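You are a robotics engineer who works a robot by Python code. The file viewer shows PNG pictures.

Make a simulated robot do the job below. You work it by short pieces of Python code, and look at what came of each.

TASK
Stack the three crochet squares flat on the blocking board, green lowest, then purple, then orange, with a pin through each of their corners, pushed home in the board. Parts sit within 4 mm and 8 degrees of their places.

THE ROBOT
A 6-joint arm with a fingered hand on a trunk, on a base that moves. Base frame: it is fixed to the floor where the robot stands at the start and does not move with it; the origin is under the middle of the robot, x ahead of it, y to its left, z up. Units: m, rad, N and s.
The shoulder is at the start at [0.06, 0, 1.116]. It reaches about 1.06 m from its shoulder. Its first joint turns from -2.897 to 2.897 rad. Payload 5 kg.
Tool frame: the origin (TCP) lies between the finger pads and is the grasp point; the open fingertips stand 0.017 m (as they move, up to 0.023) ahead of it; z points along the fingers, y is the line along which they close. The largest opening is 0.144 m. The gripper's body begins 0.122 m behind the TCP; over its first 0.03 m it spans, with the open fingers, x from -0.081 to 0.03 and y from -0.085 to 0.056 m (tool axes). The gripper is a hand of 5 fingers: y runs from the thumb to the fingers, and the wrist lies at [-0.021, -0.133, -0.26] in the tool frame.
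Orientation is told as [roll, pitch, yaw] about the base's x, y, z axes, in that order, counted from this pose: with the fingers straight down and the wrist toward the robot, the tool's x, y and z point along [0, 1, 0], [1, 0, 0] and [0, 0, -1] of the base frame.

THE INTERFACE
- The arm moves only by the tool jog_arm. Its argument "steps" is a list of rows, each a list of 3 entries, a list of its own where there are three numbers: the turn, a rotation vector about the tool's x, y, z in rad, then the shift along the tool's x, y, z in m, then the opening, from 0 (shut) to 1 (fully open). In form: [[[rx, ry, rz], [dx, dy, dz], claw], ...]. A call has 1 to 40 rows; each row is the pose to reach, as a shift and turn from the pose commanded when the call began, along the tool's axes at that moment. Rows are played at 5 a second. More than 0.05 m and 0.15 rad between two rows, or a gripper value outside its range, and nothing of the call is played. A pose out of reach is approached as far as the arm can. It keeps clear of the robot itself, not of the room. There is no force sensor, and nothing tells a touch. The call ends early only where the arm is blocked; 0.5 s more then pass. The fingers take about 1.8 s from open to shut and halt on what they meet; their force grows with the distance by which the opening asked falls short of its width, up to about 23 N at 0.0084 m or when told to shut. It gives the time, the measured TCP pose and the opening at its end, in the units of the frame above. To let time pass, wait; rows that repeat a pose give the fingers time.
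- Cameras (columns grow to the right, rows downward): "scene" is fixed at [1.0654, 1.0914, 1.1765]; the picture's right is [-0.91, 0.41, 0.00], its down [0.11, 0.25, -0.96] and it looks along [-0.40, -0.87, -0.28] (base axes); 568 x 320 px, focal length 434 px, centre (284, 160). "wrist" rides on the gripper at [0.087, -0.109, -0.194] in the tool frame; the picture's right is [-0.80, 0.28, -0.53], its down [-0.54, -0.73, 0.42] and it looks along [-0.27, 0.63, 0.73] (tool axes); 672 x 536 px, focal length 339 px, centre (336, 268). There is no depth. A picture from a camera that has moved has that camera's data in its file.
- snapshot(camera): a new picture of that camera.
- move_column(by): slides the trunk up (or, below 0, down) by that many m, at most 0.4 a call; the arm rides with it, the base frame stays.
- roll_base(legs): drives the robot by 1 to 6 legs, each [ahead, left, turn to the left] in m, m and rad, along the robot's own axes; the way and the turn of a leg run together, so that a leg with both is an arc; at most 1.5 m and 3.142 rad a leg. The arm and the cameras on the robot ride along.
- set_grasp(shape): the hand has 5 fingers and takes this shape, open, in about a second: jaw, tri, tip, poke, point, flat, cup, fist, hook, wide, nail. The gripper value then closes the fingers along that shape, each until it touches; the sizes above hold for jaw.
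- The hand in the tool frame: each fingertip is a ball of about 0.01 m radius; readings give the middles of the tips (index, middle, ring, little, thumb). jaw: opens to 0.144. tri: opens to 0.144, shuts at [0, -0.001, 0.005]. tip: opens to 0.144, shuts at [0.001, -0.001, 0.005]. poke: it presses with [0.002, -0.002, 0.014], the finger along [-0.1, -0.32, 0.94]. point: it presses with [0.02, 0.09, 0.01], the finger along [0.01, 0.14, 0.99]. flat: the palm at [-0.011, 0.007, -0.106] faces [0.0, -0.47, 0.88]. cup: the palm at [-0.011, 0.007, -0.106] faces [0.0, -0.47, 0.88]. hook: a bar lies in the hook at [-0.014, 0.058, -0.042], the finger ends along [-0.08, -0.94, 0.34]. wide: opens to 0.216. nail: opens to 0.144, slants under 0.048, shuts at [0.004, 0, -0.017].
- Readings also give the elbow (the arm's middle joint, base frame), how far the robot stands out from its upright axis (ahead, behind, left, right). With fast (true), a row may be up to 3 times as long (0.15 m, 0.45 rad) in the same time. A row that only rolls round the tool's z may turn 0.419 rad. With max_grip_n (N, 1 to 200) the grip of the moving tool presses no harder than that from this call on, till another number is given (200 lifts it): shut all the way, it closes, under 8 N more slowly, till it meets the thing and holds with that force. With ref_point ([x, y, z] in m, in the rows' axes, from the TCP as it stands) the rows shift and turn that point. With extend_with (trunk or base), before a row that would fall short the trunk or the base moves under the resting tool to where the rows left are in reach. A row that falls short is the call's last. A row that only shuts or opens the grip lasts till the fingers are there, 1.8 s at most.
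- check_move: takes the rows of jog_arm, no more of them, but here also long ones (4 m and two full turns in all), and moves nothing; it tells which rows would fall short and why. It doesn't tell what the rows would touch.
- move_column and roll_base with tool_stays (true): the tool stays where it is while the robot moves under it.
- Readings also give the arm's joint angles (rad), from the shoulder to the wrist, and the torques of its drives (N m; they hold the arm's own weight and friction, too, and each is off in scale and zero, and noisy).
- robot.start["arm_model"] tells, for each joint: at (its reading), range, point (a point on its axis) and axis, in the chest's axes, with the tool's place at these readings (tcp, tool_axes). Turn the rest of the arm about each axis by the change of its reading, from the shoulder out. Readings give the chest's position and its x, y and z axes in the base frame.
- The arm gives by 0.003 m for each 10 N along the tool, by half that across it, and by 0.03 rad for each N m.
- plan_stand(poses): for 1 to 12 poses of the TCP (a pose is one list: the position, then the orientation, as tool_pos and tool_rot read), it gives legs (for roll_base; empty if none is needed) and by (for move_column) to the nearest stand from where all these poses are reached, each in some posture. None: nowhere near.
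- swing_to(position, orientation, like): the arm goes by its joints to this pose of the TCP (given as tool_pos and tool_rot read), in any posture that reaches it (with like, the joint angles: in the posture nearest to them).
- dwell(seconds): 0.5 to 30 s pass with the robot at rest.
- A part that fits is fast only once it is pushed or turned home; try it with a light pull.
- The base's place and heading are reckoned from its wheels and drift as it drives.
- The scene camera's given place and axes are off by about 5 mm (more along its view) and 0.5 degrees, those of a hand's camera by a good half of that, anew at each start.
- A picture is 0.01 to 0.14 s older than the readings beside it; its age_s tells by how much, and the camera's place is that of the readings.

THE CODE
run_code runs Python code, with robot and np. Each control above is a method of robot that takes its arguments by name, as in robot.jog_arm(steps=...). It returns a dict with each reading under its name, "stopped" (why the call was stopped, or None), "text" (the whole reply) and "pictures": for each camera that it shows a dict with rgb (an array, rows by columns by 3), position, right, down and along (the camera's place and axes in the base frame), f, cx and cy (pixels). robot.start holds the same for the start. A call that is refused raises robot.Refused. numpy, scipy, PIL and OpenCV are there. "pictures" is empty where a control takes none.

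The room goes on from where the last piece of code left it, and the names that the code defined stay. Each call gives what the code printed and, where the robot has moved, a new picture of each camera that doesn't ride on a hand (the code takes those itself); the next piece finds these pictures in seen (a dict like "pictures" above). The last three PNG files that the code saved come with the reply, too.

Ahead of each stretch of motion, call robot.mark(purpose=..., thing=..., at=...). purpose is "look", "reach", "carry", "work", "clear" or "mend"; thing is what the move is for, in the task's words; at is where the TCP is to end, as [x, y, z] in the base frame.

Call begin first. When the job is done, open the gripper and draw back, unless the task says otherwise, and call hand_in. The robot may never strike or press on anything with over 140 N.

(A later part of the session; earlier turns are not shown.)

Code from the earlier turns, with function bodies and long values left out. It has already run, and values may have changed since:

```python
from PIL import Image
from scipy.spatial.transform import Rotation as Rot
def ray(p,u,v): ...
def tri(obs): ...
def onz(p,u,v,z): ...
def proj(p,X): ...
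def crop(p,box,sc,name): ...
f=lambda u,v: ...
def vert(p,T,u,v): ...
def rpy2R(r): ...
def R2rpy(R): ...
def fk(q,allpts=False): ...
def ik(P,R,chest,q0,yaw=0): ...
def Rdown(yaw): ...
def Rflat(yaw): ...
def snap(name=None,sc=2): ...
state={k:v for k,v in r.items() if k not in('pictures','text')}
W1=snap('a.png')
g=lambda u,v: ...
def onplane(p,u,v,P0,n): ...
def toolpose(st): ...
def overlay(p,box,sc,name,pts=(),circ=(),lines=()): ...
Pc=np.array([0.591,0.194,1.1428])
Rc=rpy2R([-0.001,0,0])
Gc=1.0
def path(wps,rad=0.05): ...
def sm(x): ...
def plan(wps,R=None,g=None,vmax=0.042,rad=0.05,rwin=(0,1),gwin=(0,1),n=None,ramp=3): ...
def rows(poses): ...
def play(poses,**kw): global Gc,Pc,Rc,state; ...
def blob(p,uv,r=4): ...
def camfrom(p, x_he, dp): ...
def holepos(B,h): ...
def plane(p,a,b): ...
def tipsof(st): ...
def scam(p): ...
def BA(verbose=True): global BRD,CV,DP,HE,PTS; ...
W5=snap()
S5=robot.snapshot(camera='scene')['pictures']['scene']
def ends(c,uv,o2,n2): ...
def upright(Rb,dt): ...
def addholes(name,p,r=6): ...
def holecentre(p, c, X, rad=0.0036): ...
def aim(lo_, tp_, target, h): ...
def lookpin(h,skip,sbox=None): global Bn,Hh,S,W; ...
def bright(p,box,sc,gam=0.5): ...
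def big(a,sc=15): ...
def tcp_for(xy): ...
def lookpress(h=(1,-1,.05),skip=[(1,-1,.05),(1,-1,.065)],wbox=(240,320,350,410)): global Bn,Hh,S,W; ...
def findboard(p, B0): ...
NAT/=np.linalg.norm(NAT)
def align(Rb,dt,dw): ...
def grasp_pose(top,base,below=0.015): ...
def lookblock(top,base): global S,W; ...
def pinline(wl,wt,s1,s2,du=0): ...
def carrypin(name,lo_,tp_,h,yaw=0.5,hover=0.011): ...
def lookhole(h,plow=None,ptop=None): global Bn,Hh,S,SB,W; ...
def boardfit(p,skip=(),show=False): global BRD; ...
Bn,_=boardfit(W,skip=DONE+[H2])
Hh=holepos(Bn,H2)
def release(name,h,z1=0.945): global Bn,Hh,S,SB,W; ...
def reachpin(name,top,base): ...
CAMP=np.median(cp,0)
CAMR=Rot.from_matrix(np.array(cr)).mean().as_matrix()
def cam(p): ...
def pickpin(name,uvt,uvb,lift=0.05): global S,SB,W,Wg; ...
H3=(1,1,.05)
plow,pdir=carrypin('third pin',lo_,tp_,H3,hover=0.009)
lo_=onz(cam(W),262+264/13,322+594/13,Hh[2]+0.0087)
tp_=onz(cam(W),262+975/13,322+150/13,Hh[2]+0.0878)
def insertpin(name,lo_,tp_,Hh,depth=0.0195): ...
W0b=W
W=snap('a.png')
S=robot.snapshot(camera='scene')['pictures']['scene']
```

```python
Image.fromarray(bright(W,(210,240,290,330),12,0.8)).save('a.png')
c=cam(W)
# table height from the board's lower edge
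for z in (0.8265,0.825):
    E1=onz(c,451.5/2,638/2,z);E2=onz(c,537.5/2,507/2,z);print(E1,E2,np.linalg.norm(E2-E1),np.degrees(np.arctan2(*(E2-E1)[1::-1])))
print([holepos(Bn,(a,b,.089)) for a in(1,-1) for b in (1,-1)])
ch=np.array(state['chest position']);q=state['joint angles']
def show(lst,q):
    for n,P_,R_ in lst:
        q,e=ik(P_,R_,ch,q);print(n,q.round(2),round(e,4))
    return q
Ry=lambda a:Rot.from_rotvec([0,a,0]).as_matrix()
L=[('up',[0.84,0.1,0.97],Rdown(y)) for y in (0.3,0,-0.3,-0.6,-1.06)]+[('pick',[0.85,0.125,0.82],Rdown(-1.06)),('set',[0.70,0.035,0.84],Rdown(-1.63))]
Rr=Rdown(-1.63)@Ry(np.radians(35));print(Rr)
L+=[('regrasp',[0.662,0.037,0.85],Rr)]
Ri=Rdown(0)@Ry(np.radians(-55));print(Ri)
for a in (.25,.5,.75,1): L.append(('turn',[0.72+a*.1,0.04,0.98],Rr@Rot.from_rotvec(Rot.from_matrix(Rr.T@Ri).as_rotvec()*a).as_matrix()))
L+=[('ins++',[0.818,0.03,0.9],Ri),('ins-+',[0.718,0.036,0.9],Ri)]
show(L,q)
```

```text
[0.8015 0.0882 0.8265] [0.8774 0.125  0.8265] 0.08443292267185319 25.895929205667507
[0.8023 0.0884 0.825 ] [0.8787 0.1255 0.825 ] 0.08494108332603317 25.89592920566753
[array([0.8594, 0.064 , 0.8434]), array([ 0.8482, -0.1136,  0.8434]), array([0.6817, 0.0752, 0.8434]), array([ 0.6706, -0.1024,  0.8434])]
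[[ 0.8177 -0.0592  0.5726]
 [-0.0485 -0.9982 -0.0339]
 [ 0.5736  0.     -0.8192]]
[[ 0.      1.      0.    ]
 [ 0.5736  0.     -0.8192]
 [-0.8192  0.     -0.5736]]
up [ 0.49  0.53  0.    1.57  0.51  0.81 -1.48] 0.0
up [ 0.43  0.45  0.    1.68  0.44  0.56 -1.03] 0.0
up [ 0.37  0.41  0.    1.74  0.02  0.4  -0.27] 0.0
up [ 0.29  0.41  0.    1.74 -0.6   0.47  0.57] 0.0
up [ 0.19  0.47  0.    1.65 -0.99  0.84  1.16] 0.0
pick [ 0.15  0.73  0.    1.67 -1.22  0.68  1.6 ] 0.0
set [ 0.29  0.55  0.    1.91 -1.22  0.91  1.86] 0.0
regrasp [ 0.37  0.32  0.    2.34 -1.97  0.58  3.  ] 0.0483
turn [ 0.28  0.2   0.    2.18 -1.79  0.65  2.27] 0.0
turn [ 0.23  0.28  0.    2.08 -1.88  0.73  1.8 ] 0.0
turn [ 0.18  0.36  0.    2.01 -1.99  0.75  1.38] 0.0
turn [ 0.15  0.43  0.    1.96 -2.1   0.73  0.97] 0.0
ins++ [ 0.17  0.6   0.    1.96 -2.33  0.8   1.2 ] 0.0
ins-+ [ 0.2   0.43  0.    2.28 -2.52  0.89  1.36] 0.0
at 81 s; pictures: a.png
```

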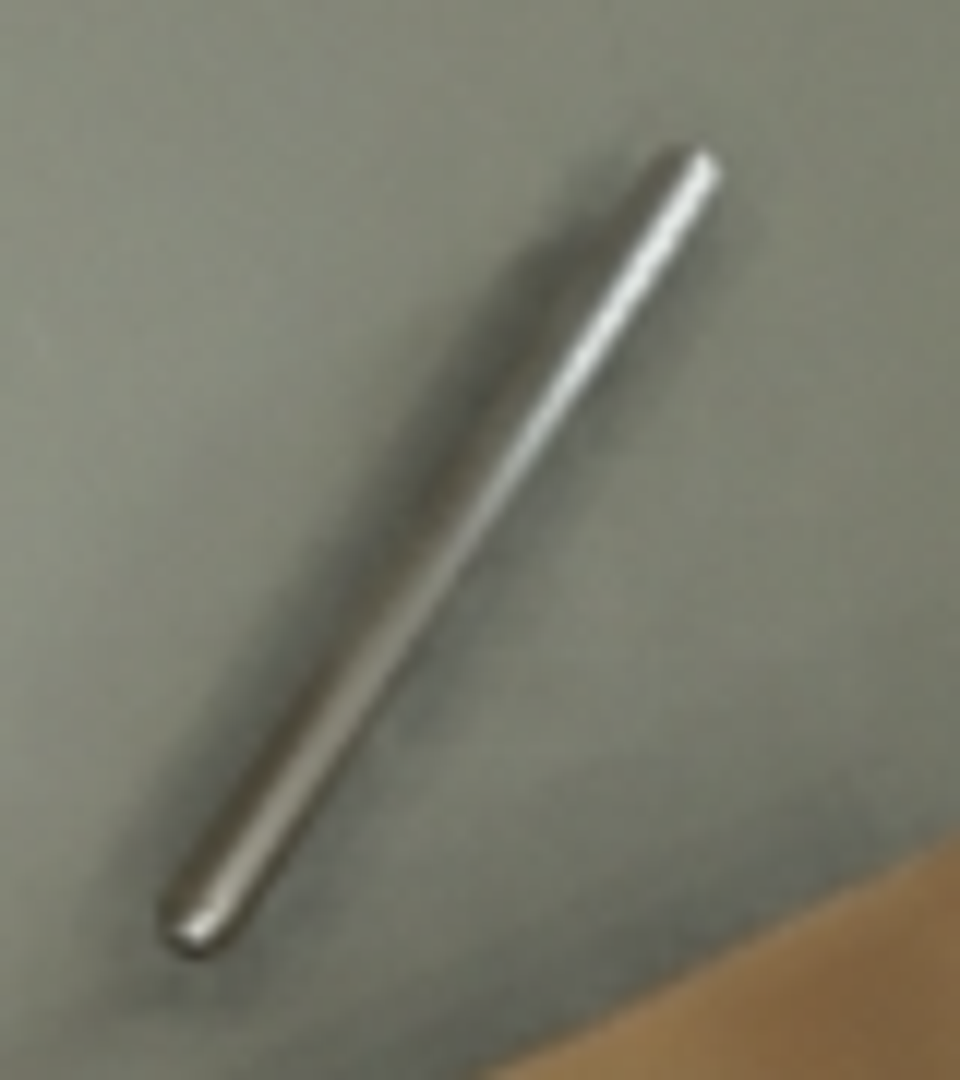

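```python
for nm,P_,yaws in [('-x edge',[0.662,0.03,0.85],(-1.0,-1.12,-1.25,-1.4)),('-y edge',[0.76,-0.125,0.85],(-0.06,-0.3,-0.5))]:
  for y in yaws:
    for th in (30,40):
        q=ik(P_,Rdown(y),ch,[0.29,0.55,0,1.91,-1.0 if y<-.6 else .5,0.91,1.5 if y<-.6 else -1.2])[0]
        for t in np.linspace(0,th,6): q,e=ik(P_,Rdown(y)@Ry(np.radians(t)),ch,q)
        print(nm,y,th,q.round(2),round(e,4))
print()
q=ik([0.76,-0.125,0.85],Rdown(-0.06)@Ry(np.radians(40)),ch,[0.9,0.9,0,1.2,.5,1,-1.2])[0]
for yi in (0,0.5):
  Rr=Rdown(-0.06)@Ry(np.radians(40));Ri=Rdown(yi)@Ry(np.radians(-50))
  show([('turn',np.array([0.76,-0.125,0.99])*(1-a)+a*np.array([0.818,0.03,0.96]),Rr@Rot.from_rotvec(Rot.from_matrix(Rr.T@Ri).as_rotvec()*a).as_matrix()) for a in np.linspace(0,1,11)]+[('ins',[0.818,0.03,0.9],Ri),('ins',[0.718,0.036,0.9],Ri)],q)
```

```text
-x edge -1.0 30 [ 0.59  0.3   0.    2.25 -2.42  0.06  3.  ] 0.0758
-x edge -1.0 40 [ 0.86  0.47  0.    2.36 -0.56 -0.77  1.42] 0.0
-x edge -1.12 30 [ 0.57  0.29  0.    2.29 -2.36  0.16  3.  ] 0.0643
-x edge -1.12 40 [ 0.59  0.27  0.    2.26 -2.24  0.06  3.  ] 0.1057
-x edge -1.25 30 [ 0.53  0.29  0.    2.32 -2.29  0.27  3.  ] 0.0529
-x edge -1.25 40 [ 0.55  0.26  0.    2.3  -2.18  0.19  3.  ] 0.0957
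-x edge -1.4 30 [ 0.48  0.3   0.    2.34 -2.18  0.39  3.  ] 0.0411
-x edge -1.4 40 [ 0.49  0.27  0.    2.33 -2.1   0.34  3.  ] 0.0851
-y edge -0.06 30 [ 0.95  1.13  0.    0.95  0.51  1.37 -1.52] 0.0
-y edge -0.06 40 [ 0.98  1.31  0.    0.69  0.46  1.62 -1.48] 0.0
-y edge -0.3 30 [ 0.95  0.98  0.    1.24  0.74  1.08 -1.42] 0.0
-y edge -0.3 40 [ 0.99  1.09  0.    1.1   0.72  1.27 -1.41] 0.0
-y edge -0.5 30 [ 0.94  0.88  0.    1.43  0.95  0.85 -1.36] 0.0
-y edge -0.5 40 [ 0.99  0.97  0.    1.34  0.96  1.04 -1.39] 0.0

turn [ 0.98  1.11  0.    0.71  0.37  1.76 -1.39] 0.0
turn [ 0.93  0.93  0.    0.97  0.42  1.52 -1.42] 0.0
turn [ 0.88  0.79  0.    1.17  0.46  1.29 -1.42] 0.0
turn [ 0.82  0.67  0.    1.34  0.49  1.07 -1.41] 0.0
turn [ 0.75  0.57  0.    1.48  0.5   0.85 -1.37] 0.0
turn [ 0.67  0.49  0.    1.61  0.48  0.62 -1.3 ] 0.0
turn [ 0.58  0.43  0.    1.72  0.38  0.4  -1.14] 0.0
turn [ 0.49  0.4   0.    1.81 -0.07  0.21 -0.64] 0.0
turn [ 0.39  0.39  0.    1.88 -1.29  0.21  0.53] 0.0
turn [ 0.29  0.4   0.    1.92 -1.86  0.4   0.97] 0.0
turn [ 0.2   0.44  0.    1.95 -2.08  0.62  1.04] 0.0
ins [ 0.2   0.56  0.    1.95 -2.27  0.68  1.23] 0.0
ins [ 0.24  0.39  0.    2.27 -2.5   0.76  1.42] 0.0
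turn [ 0.98  1.11  0.    0.71  0.37  1.76 -1.39] 0.0
turn [ 0.94  0.96  0.    0.94  0.43  1.56 -1.48] 0.0
turn [ 0.9   0.83  0.    1.13  0.49  1.38 -1.57] 0.0
turn [ 0.85  0.72  0.    1.3   0.55  1.19 -1.65] 0.0
turn [ 0.8   0.62  0.    1.45  0.63  1.01 -1.74] 0.0
turn [ 0.74  0.53  0.    1.59  0.73  0.82 -1.85] 0.0
turn [ 0.69  0.46  0.    1.71  0.88  0.64 -2.  ] 0.0
turn [ 0.62  0.41  0.    1.83  1.1   0.47 -2.25] 0.0
turn [ 0.56  0.37  0.    1.93  1.53  0.33 -2.7 ] 0.0
turn [ 0.5   0.35  0.    1.96  1.78  0.26 -3.  ] 0.0179
turn [ 0.44  0.34  0.    1.95  1.74  0.17 -3.  ] 0.049
ins [ 0.45  0.46  0.    1.9   1.73  0.19 -3.  ] 0.0698
ins [ 0.53  0.24  0.    2.17  1.64  0.25 -3.  ] 0.0854
at 81 s; pictures: none, as the robot has not moved
```

```python
def slerpR(Ra,Rb,a): return Ra@Rot.from_rotvec(Rot.from_matrix(Ra.T@Rb).as_rotvec()*a).as_matrix()
ch0=np.array(state['chest position'])
for zc in (0.97,0.92):
    ch=np.r_[ch0[:2],zc];print('chest',zc)
    Rr=Rdown(-1.5)@Ry(np.radians(38));Ri=Rdown(-0.3)@Ry(np.radians(-52))
    L=[('now',Pc+[0,0,0.08],Rc),('y-.3',[0.84,0.1,0.95],Rdown(-.3)),('pick',[0.85,0.115,0.82],Rdown(-1.12)),('set',[0.70,0.035,0.84],Rdown(-1.5)),('half',[0.662,0.035,0.85],slerpR(Rdown(-1.5),Rr,.5)),('regrasp',[0.662,0.035,0.85],Rr)]
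    L+=[('turn',[0.68+a*.14,0.04,0.98],slerpR(Rr,Ri,a)) for a in (.25,.5,.75,1)]+[('ins++',[0.818,0.03,0.9],Ri),('up',[0.85,0.3,1.02],Rdown(0.2)),('B',[0.909,0.588,0.9],upright(Rdown(0.6),NAT)),('carry',[0.909,0.588,1.07],upright(Rdown(0.6),NAT)),('ins-+',[0.718,0.036,0.9],upright(Rdown(0.5),NAT)),('or',[0.91,0.46,0.935],Rdown(-0.16)),('orup',[0.91,0.46,1.08],Rdown(-0.16))]
    L+=[('flat',[0.91-.14*a,0.46-.43*a,1.08-.1*a],slerpR(Rdown(-0.16),Rflat(np.pi/2-.06),a)) for a in (.25,.5,.75,1)]+[('flat',[0.77,0.03,0.9],Rflat(np.pi/2-.06))]
    show(L,state['joint angles'])
```

```text
chest 0.97
now [ 0.66  0.5   0.    1.27  0.37  1.34 -1.78] 0.0
y-.3 [ 0.37  0.29  0.    1.59 -0.12  0.72 -0.3 ] 0.0
pick [ 0.15  0.51  0.    1.6  -1.02  0.92  1.22] 0.0
set [ 0.3   0.27  0.    1.91 -1.09  1.03  1.43] 0.0
half [ 0.42  0.01  0.    2.27 -1.18  0.58  1.89] 0.0
regrasp [ 0.51 -0.06  0.    2.46 -2.03  0.31  3.  ] 0.0081
turn [ 0.37 -0.11  0.    2.1  -1.07  0.63  1.43] 0.0
turn [ 0.26  0.05  0.    1.91 -1.22  0.82  1.05] 0.0
turn [ 0.16  0.21  0.    1.75 -1.37  0.97  0.67] 0.0
turn [ 0.09  0.36  0.    1.63 -1.51  1.06  0.31] 0.0
ins++ [ 0.11  0.45  0.    1.72 -1.64  0.98  0.54] 0.0
up [ 0.12  0.22  0.    1.51  0.01  0.94 -0.69] 0.0
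B [-0.28  0.55  0.    1.38  0.26  0.64 -0.77] 0.0
carry [-0.28  0.51  0.    1.01 -0.02  1.08 -0.7 ] 0.0
ins-+ [ 0.76  0.33  0.    1.69  0.5   1.22 -2.01] 0.0
or [-0.25  0.45  0.    1.41 -0.59  0.84  0.4 ] 0.0
orup [-0.25  0.44  0.    1.06 -0.62  1.24  0.13] 0.0
flat [-0.13  0.6   0.    0.82 -0.74  1.68 -0.62] 0.0
flat [-0.07  0.7   0.    0.76 -1.    1.93 -1.23] 0.0
flat [-0.03  0.65  0.    1.05 -1.21  1.84 -1.55] 0.0
flat [ 0.04  0.55  0.    1.46 -1.44  1.58 -1.67] 0.0
flat [ 0.04  0.65  0.    1.51 -1.43  1.47 -1.5 ] 0.0
chest 0.92
now [ 0.66  0.49  0.    1.15  0.3   1.45 -1.74] 0.0
y-.3 [ 0.37  0.27  0.    1.49 -0.16  0.85 -0.32] 0.0
pick [ 0.15  0.46  0.    1.55 -0.98  1.01  1.1 ] 0.0
set [ 0.3   0.21  0.    1.85 -1.06  1.13  1.29] 0.0
half [ 0.42 -0.07  0.    2.21 -1.02  0.67  1.65] 0.0
regrasp [ 0.52 -0.17  0.    2.44 -1.62  0.26  2.59] 0.0
turn [ 0.37 -0.15  0.    2.01 -0.95  0.73  1.23] 0.0
turn [ 0.26  0.02  0.    1.83 -1.14  0.9   0.88] 0.0
turn [ 0.16  0.18  0.    1.67 -1.3   1.03  0.51] 0.0
turn [ 0.09  0.32  0.    1.56 -1.45  1.11  0.16] 0.0
ins++ [ 0.11  0.39  0.    1.67 -1.56  1.01  0.39] 0.0
up [ 0.12  0.22  0.    1.39 -0.06  1.08 -0.69] 0.0
B [-0.28  0.51  0.    1.3   0.17  0.75 -0.73] 0.0
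carry [-0.28  0.56  0.    0.82 -0.1   1.26 -0.71] 0.0
ins-+ [ 0.76  0.29  0.    1.62  0.42  1.31 -1.95] 0.0
or [-0.25  0.43  0.    1.31 -0.59  0.96  0.31] 0.0
orup [-0.25  0.49  0.    0.87 -0.66  1.41  0.03] 0.0
flat [-0.13  0.71  0.    0.51 -0.86  1.94 -0.79] 0.0
flat [-0.07  0.81  0.    0.45 -1.17  2.21 -1.46] 0.0
flat [-0.03  0.66  0.    0.91 -1.28  1.98 -1.7 ] 0.0
flat [ 0.04  0.51  0.    1.39 -1.45  1.66 -1.79] 0.0
flat [ 0.04  0.58  0.    1.48 -1.43  1.54 -1.61] 0.0
at 81 s; pictures: none, as the robot has not moved
```

```python
BRD=np.array([0.7652,-0.0180,0.8435,-0.063])
E1=np.array([0.8018,0.0883,0.8265]);E2=np.array([0.878,0.1252,0.8265]);ep=(E2-E1)/np.linalg.norm(E2-E1)
Q=(E1+E2)/2+ep*0.008;YN=np.arctan2(ep[1],ep[0])-np.pi/2;RN=Rdown(YN)
T=np.r_[(Q-RN@[0.004,0,0])[:2],0.92]
robot.mark(purpose='mend',thing='fallen pin',at=T.tolist())
ps_=plan([[0.83,0.07,0.93],T],R=RN,g=0.6,rad=0.03,rwin=(0.05,1))
print(len(ps_),robot.check_move(steps=rows(ps_))['text'][:25])
play(ps_)
def sync(r,g=None):
    global state,Pc,Rc,Gc
    state={k:v for k,v in r.items() if k not in('pictures','text')};print(r['text'])
    if g is not None: Gc=g
r=robot.move_column(by=-0.19,tool_stays=True);sync(r)
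r=robot.set_grasp(shape='nail');sync(r,1.0)
P,R=toolpose(state);print(P-Pc,Rot.from_matrix(R@Rc.T).as_rotvec())
W=snap('a.png')
```

```text
19 every row is in reach
fin
t 85.4 cmd [0.8435 0.1085 0.92  ] meas-cmd mm [3.2 1.2 0.4] rot mrad [-6.3 -0.8  4.8] grip 0.0863 stop None
  q [0.168, 0.56, 0.0, 1.649, -1.072, 0.827, 1.34] tau [-2.25, -29.19, 0.6, -17.51, -1.34, -0.52, -0.12] tips [-0.0001, 0.0528, 0.0062] [-0.0008, -0.0534, 0.0038]
clock: 88.6
tool_pos: [0.8441, 0.109, 0.9197]
tool_rot: [-0.003, -0.004, -1.114]
grip_width: 0.0863
shape: tip
fingertips: [[-0.0001, 0.0528, 0.0062], [-0.0118, -0.0056, -0.0661], [-0.0364, -0.0097, -0.0781], [-0.0517, -0.0117, -0.0876], [-0.0008, -0.0534, 0.0038]]
joint angles: [0.168, 0.375, 0.0, 1.438, -0.946, 1.185, 0.876]
joint torques: [-1.41, -27.95, 0.68, -20.7, -1.77, -1.37, -0.14]
elbow: [0.3634, 0.2878, 1.2426]
trunk travel left (down, up): [-0.335, 0.255]
robot x, y, heading: [0.1418, 0.3146, 0.002]
stands out: [0.759, 0.319, 0.319, 0.319]
chest position: [0.141, 0.3149, 0.9266]
chest axes: [[1.0, 0.0023, -0.0013], [-0.0023, 1.0, 0.0], [0.0013, 0.0, 1.0]]
clock: 89.5
tool_pos: [0.8441, 0.1089, 0.9201]
tool_rot: [-0.001, -0.004, -1.114]
grip_width: 0.134
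shape: nail
fingertips: [[0.0007, 0.0778, 0.0045], [-0.0118, -0.0056, -0.0661], [-0.0364, -0.0097, -0.0781], [-0.0517, -0.0117, -0.0876], [0.0007, -0.0817, 0.0035]]
joint angles: [0.168, 0.375, 0.0, 1.436, -0.946, 1.185, 0.878]
joint torques: [-0.94, -26.98, 0.75, -19.84, -1.73, -1.39, -0.17]
elbow: [0.3634, 0.2878, 1.2426]
trunk travel left (down, up): [-0.335, 0.255]
robot x, y, heading: [0.1418, 0.3146, 0.002]
stands out: [0.759, 0.319, 0.319, 0.319]
chest position: [0.1409, 0.315, 0.9271]
chest axes: [[1.0, 0.0023, -0.0013], [-0.0023, 1.0, 0.0], [0.0013, 0.0, 1.0]]
[0.0006 0.0004 0.0001] [-0.004  -0.0009  0.0058]
at 90 s; pictures: scene, a.png
```

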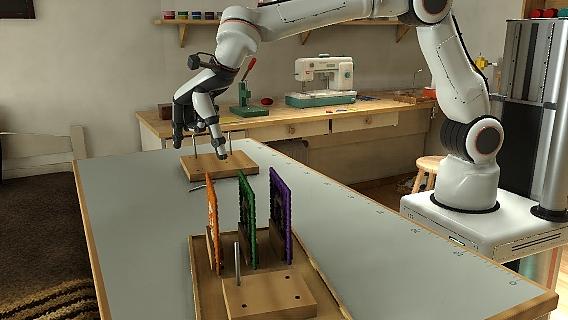

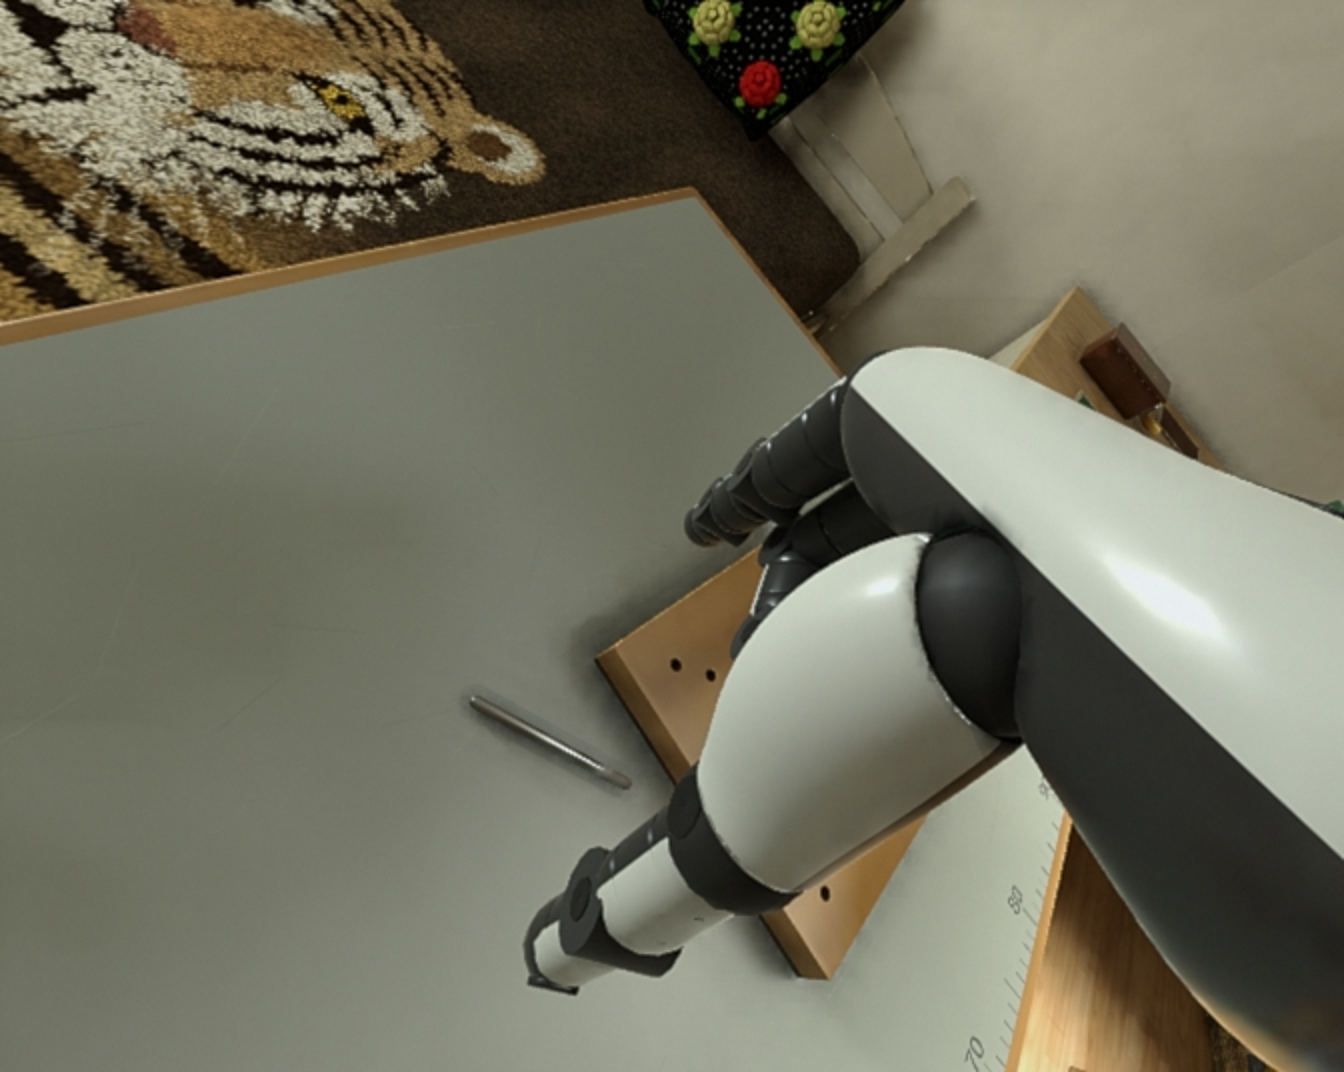

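```python
Wn=W
for a,b in [((210+197/12,240+925/12),(627/2,783/2)),((210+693/12,240+162/12),(474/2,701/2))]: print(tri([(cam(W0b),*a),(cam(Wn),*b)]))
T=np.r_[Pc[:2],0.86]
robot.mark(purpose='mend',thing='fallen pin',at=T.tolist())
play(plan([T],g=0.115,n=8,ramp=2,gwin=(0,.8)))
W=snap();S=robot.snapshot(camera='scene')['pictures']['scene']
print(state['fingertips'])
tips=tipsof(state)
overlay(cam(W),(240,250,420,410),7,'a.png',circ=[(tips[i],0.01) for i in (0,4)],pts=[E1,E2])
overlay(scam(S),(160,125,235,200),15,'b.png',circ=[(tips[i],0.01) for i in (0,4)],pts=[E1,E2])
```

```text
(array([0.8047, 0.09  , 0.8231]), [0.0001671695644035229, 0.0001671695644033409])
(array([0.8777, 0.1264, 0.8244]), [0.0005622155694524078, 0.0005622155694524336])
t 91.7 cmd [0.8435 0.1085 0.86  ] meas-cmd mm [1.2 2.1 0.2] rot mrad [-4.  -0.9  5.8] grip 0.0297 stop None
  q [0.166, 0.412, 0.0, 1.534, -0.962, 1.056, 1.018] tau [-1.45, -27.49, 0.81, -19.84, -1.68, -1.05, -0.1] tips [0.0036, 0.0208, -0.0157] [0.0013, -0.0264, -0.0169]
[[0.0036, 0.0208, -0.0157], [-0.0117, -0.0048, -0.067], [-0.0364, -0.0097, -0.0781], [-0.0517, -0.0117, -0.0876], [0.0013, -0.0264, -0.0169]]
at 92 s; pictures: scene, a.png, b.png
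```

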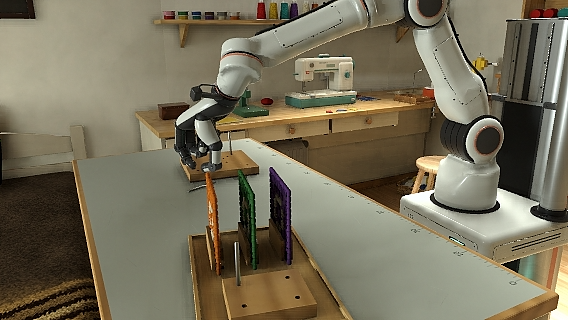

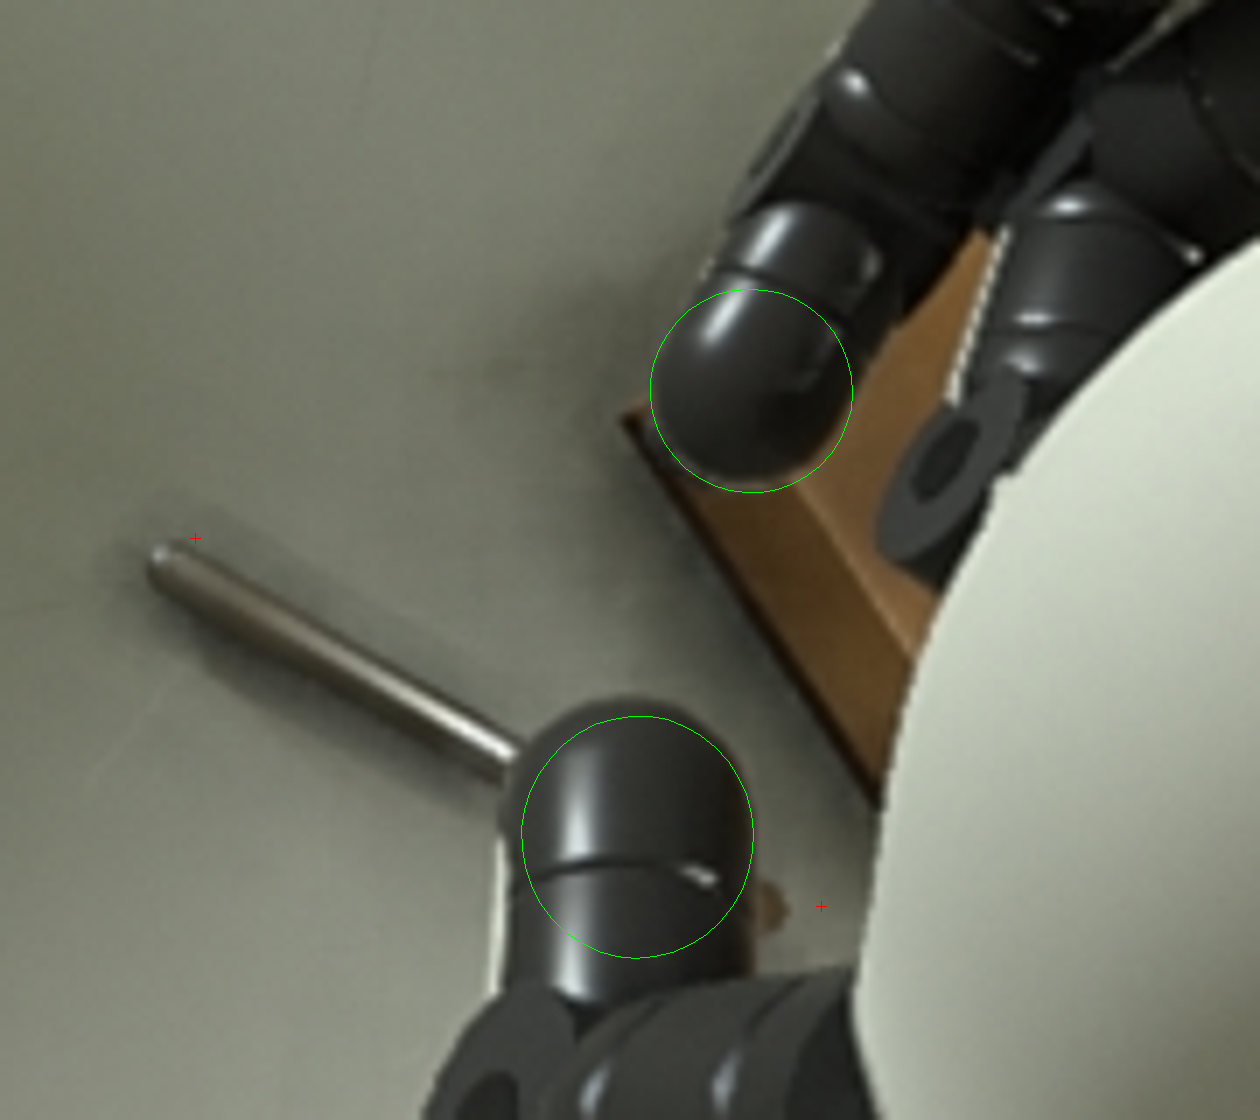

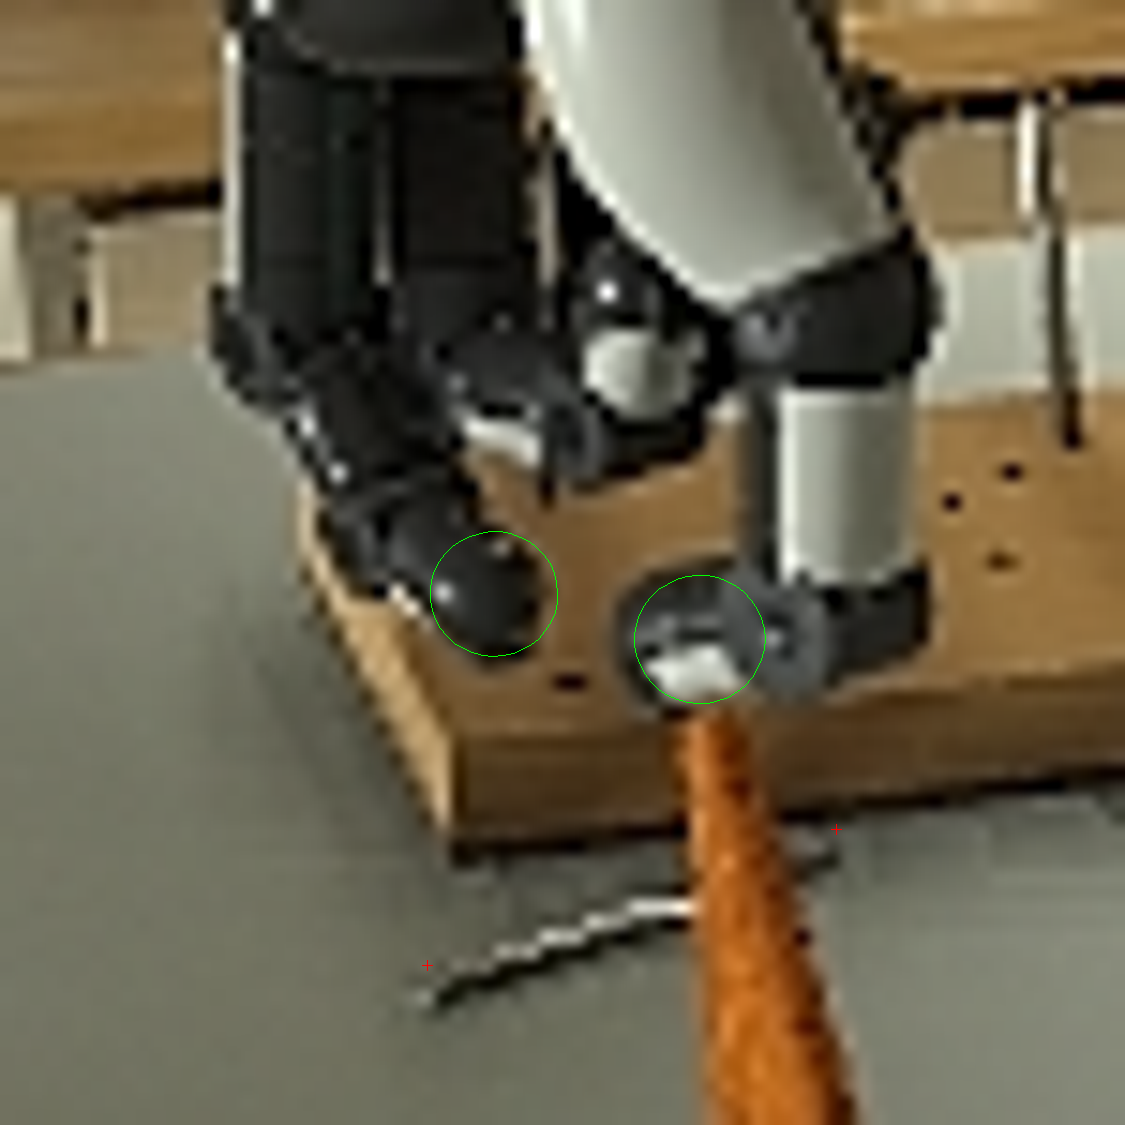

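```python
def intool(p):
    q=dict(p);M=CAMR;q.update(position=CAMP,right=M[:,0],down=M[:,1],along=M[:,2]);q.pop('state',None);return camfrom(q,HE,np.zeros(6))
def scene_in_tool(s,st):
    P,R=toolpose(st);q=dict(scam(s));q.update(position=R.T@(q['position']-P),right=R.T@q['right'],down=R.T@q['down'],along=R.T@q['along']);return q
print('mid PIP disc',tri([(intool(W1),387.8,267.2),(scene_in_tool(S5,W5['state']),260.5,225.5)]))
print('index DIP disc',tri([(intool(W),240+780/7,250+150/7),(scene_in_tool(S,state),160+365/15,125+535/15)]))
print('mid DIP disc',tri([(intool(W),240+945/7,250+465/7),(scene_in_tool(S,state),160+570/15,125+440/15)]))
P,R=toolpose(state)
c=cam(W)
E2=onz(c,240+168/7,250+562/7,0.8238);E1=onz(c,240+768/7,250+905/7,0.8238);print(E1,E2,R.T@(E1-P),R.T@(E2-P))
cb=onz(c,240+622/7,250+418/7,0.8208);print('corner',cb,R.T@(cb-P))
Image.fromarray(bright(W,(330,200,450,340),8,0.6)).save('a.png')
```

```text
mid PIP disc (array([-0.0055,  0.0494, -0.0412]), [0.0005962770887618786, 0.0005962770887618812])
index DIP disc (array([ 0.0123,  0.0419, -0.0236]), [0.0002641253266653477, 0.00026412532666541074])
mid DIP disc (array([-0.0033,  0.0066, -0.0423]), [0.0008909427008435916, 0.0008909427008436135])
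[0.8056 0.0923 0.8238] [0.8777 0.1279 0.8238] [-0.0431 -0.0009  0.0364] [ 0.0373 -0.0012  0.0364]
corner [0.8593 0.0654 0.8208] [-0.0068  0.0468  0.0396]
at 92 s; pictures: a.png
```

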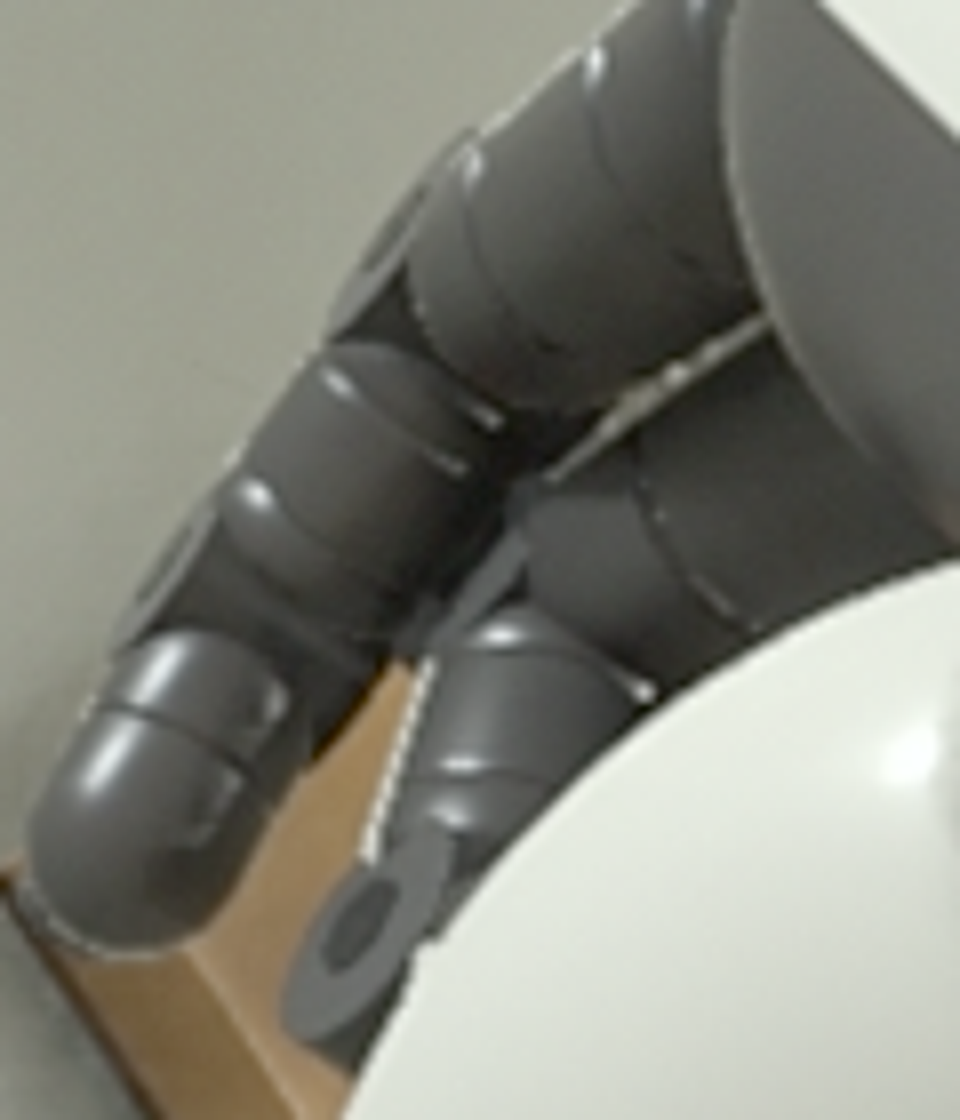

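```python
T=Pc+Rc@[0.004,0.0009,0];T[2]=0.8225
robot.mark(purpose='mend',thing='fallen pin',at=T.tolist())
play(plan([np.r_[T[:2],0.845],T],g=0.085,n=6,ramp=2,rad=0.005,gwin=(0,.5)))
W=snap();S=robot.snapshot(camera='scene')['pictures']['scene']
tips=tipsof(state);P,R=toolpose(state);print(R.T@(E1-P),R.T@(E2-P))
overlay(cam(W),(260,260,400,400),8,'a.png',circ=[(tips[i],0.01) for i in (0,4)],pts=[E1,E2])
overlay(scam(S),(170,145,230,205),18,'b.png',pts=[E1,E2])
```

```text
t 93.5 cmd [0.8475 0.1094 0.8225] meas-cmd mm [0.1 1.3 0.4] rot mrad [-5.8 -1.7  5.8] grip 0.0116 stop None
  q [0.164, 0.454, 0.0, 1.569, -0.983, 0.988, 1.105] tau [-1.3, -27.6, 0.43, -19.06, -1.53, -1.02, -0.11] tips [0.0033, 0.0169, -0.0154] [0.0029, -0.0166, -0.0178]
[-0.0458 -0.002  -0.0009] [ 0.0346 -0.0022 -0.0009]
at 94 s; pictures: scene, a.png, b.png
```

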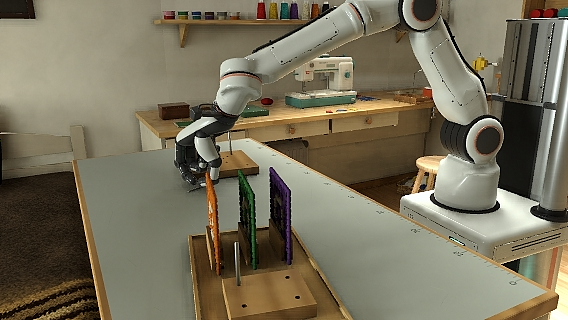

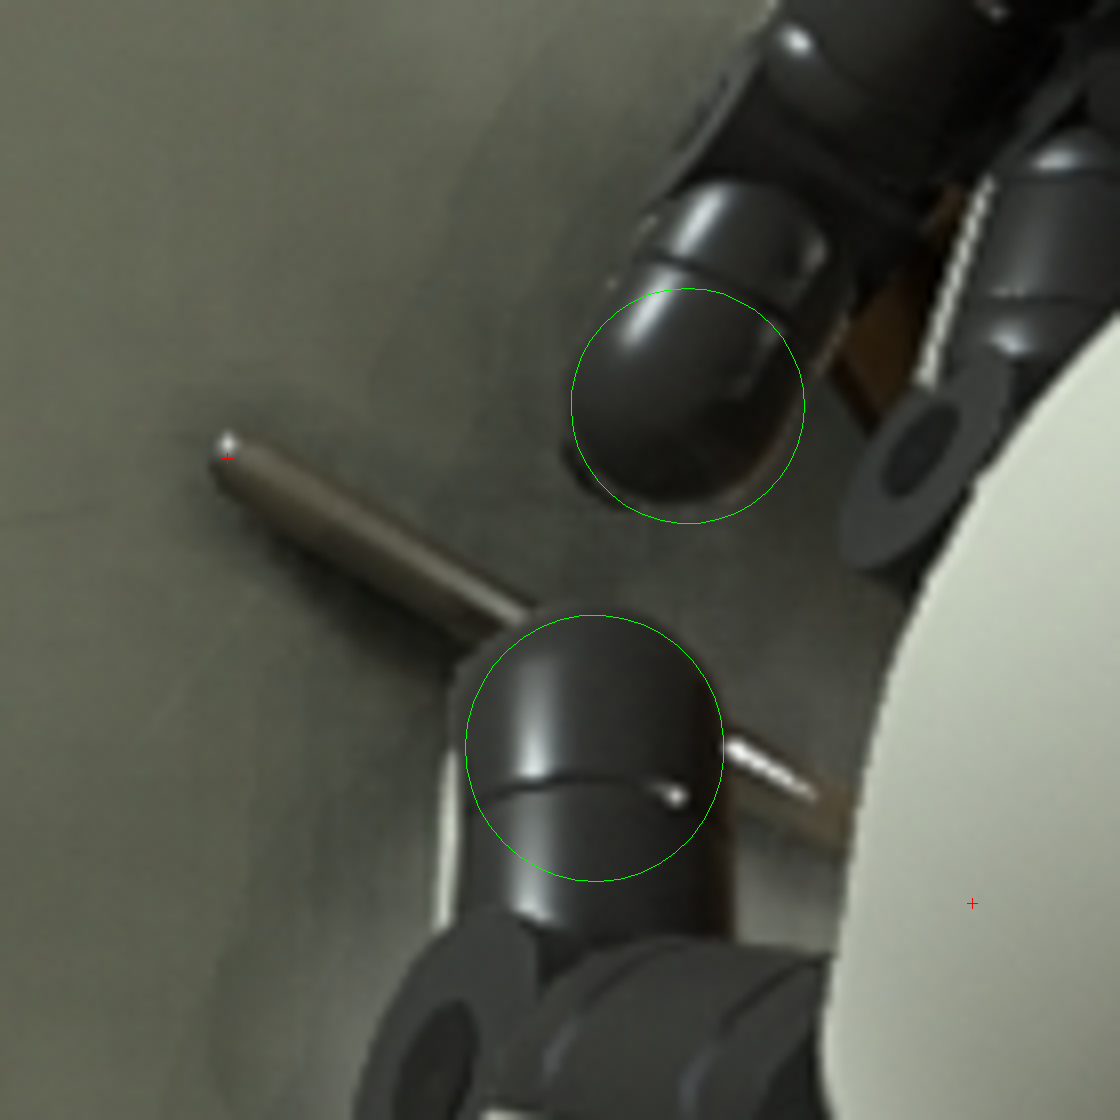

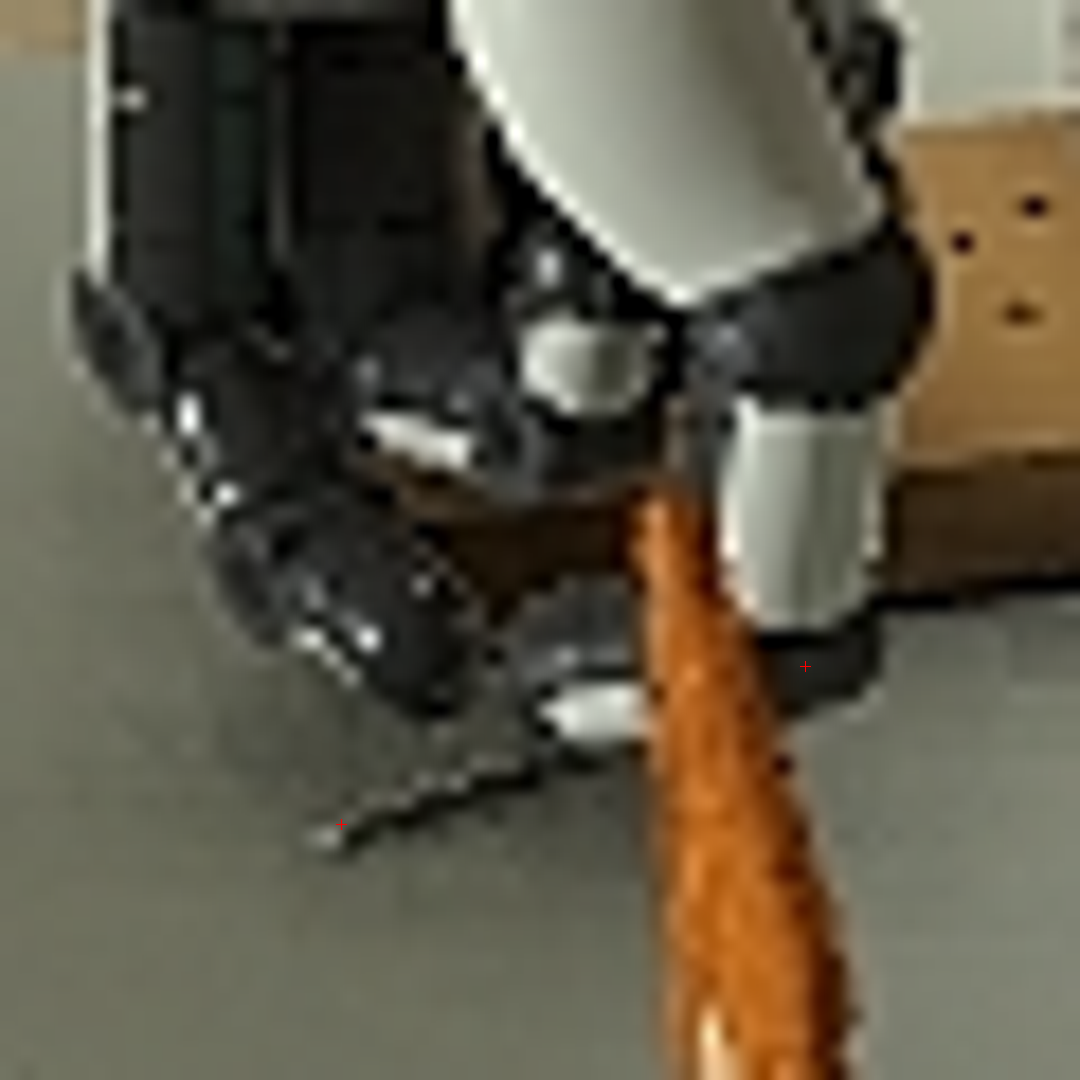

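```python
T=Pc+Rc@[0,-0.002,0]
robot.mark(purpose='mend',thing='fallen pin',at=[T[0],T[1],0.8155])
play([(np.r_[T[:2],z],Rc,Gc) for z in (0.8215,0.8185,0.8155)]+[(np.r_[T[:2],0.8155],Rc,0.0)],max_grip_n=5)
Wg=snap()
robot.mark(purpose='mend',thing='fallen pin',at=[T[0],T[1],0.8555])
play([(np.r_[T[:2],0.8155+0.008*i],Rc,0.0) for i in range(1,6)])
W=snap();S=robot.snapshot(camera='scene')['pictures']['scene']
overlay(cam(W),(260,260,400,400),8,'a.png',pts=[E1,E2])
overlay(scam(S),(170,135,230,205),16,'b.png',pts=[E1,E2])
crop(Wg,(260,260,400,400),6,'c.png')
```

```text
t 95.5 cmd [0.8466 0.1112 0.8155] meas-cmd mm [1.9 0.5 0.6] rot mrad [-5.8 -1.7  5.8] grip 0.0 stop None
  q [0.162, 0.461, 0.0, 1.576, -0.988, 0.976, 1.122] tau [-1.35, -27.86, 1.21, -18.87, -1.72, -0.84, -0.11] tips [0.0054, 0.0096, -0.0152] [0.0035, -0.0117, -0.0177]
t 97.0 cmd [0.8466 0.1112 0.8555] meas-cmd mm [ 2.   0.8 -1.2] rot mrad [-4.  -0.9  5.8] grip 0.0 stop None
  q [0.161, 0.426, 0.0, 1.529, -0.965, 1.052, 1.03] tau [-1.31, -27.5, 0.72, -19.62, -1.68, -1.08, -0.08] tips [0.0054, 0.0096, -0.0152] [0.0035, -0.0117, -0.0177]
at 97 s; pictures: scene, a.png, b.png, c.png
```

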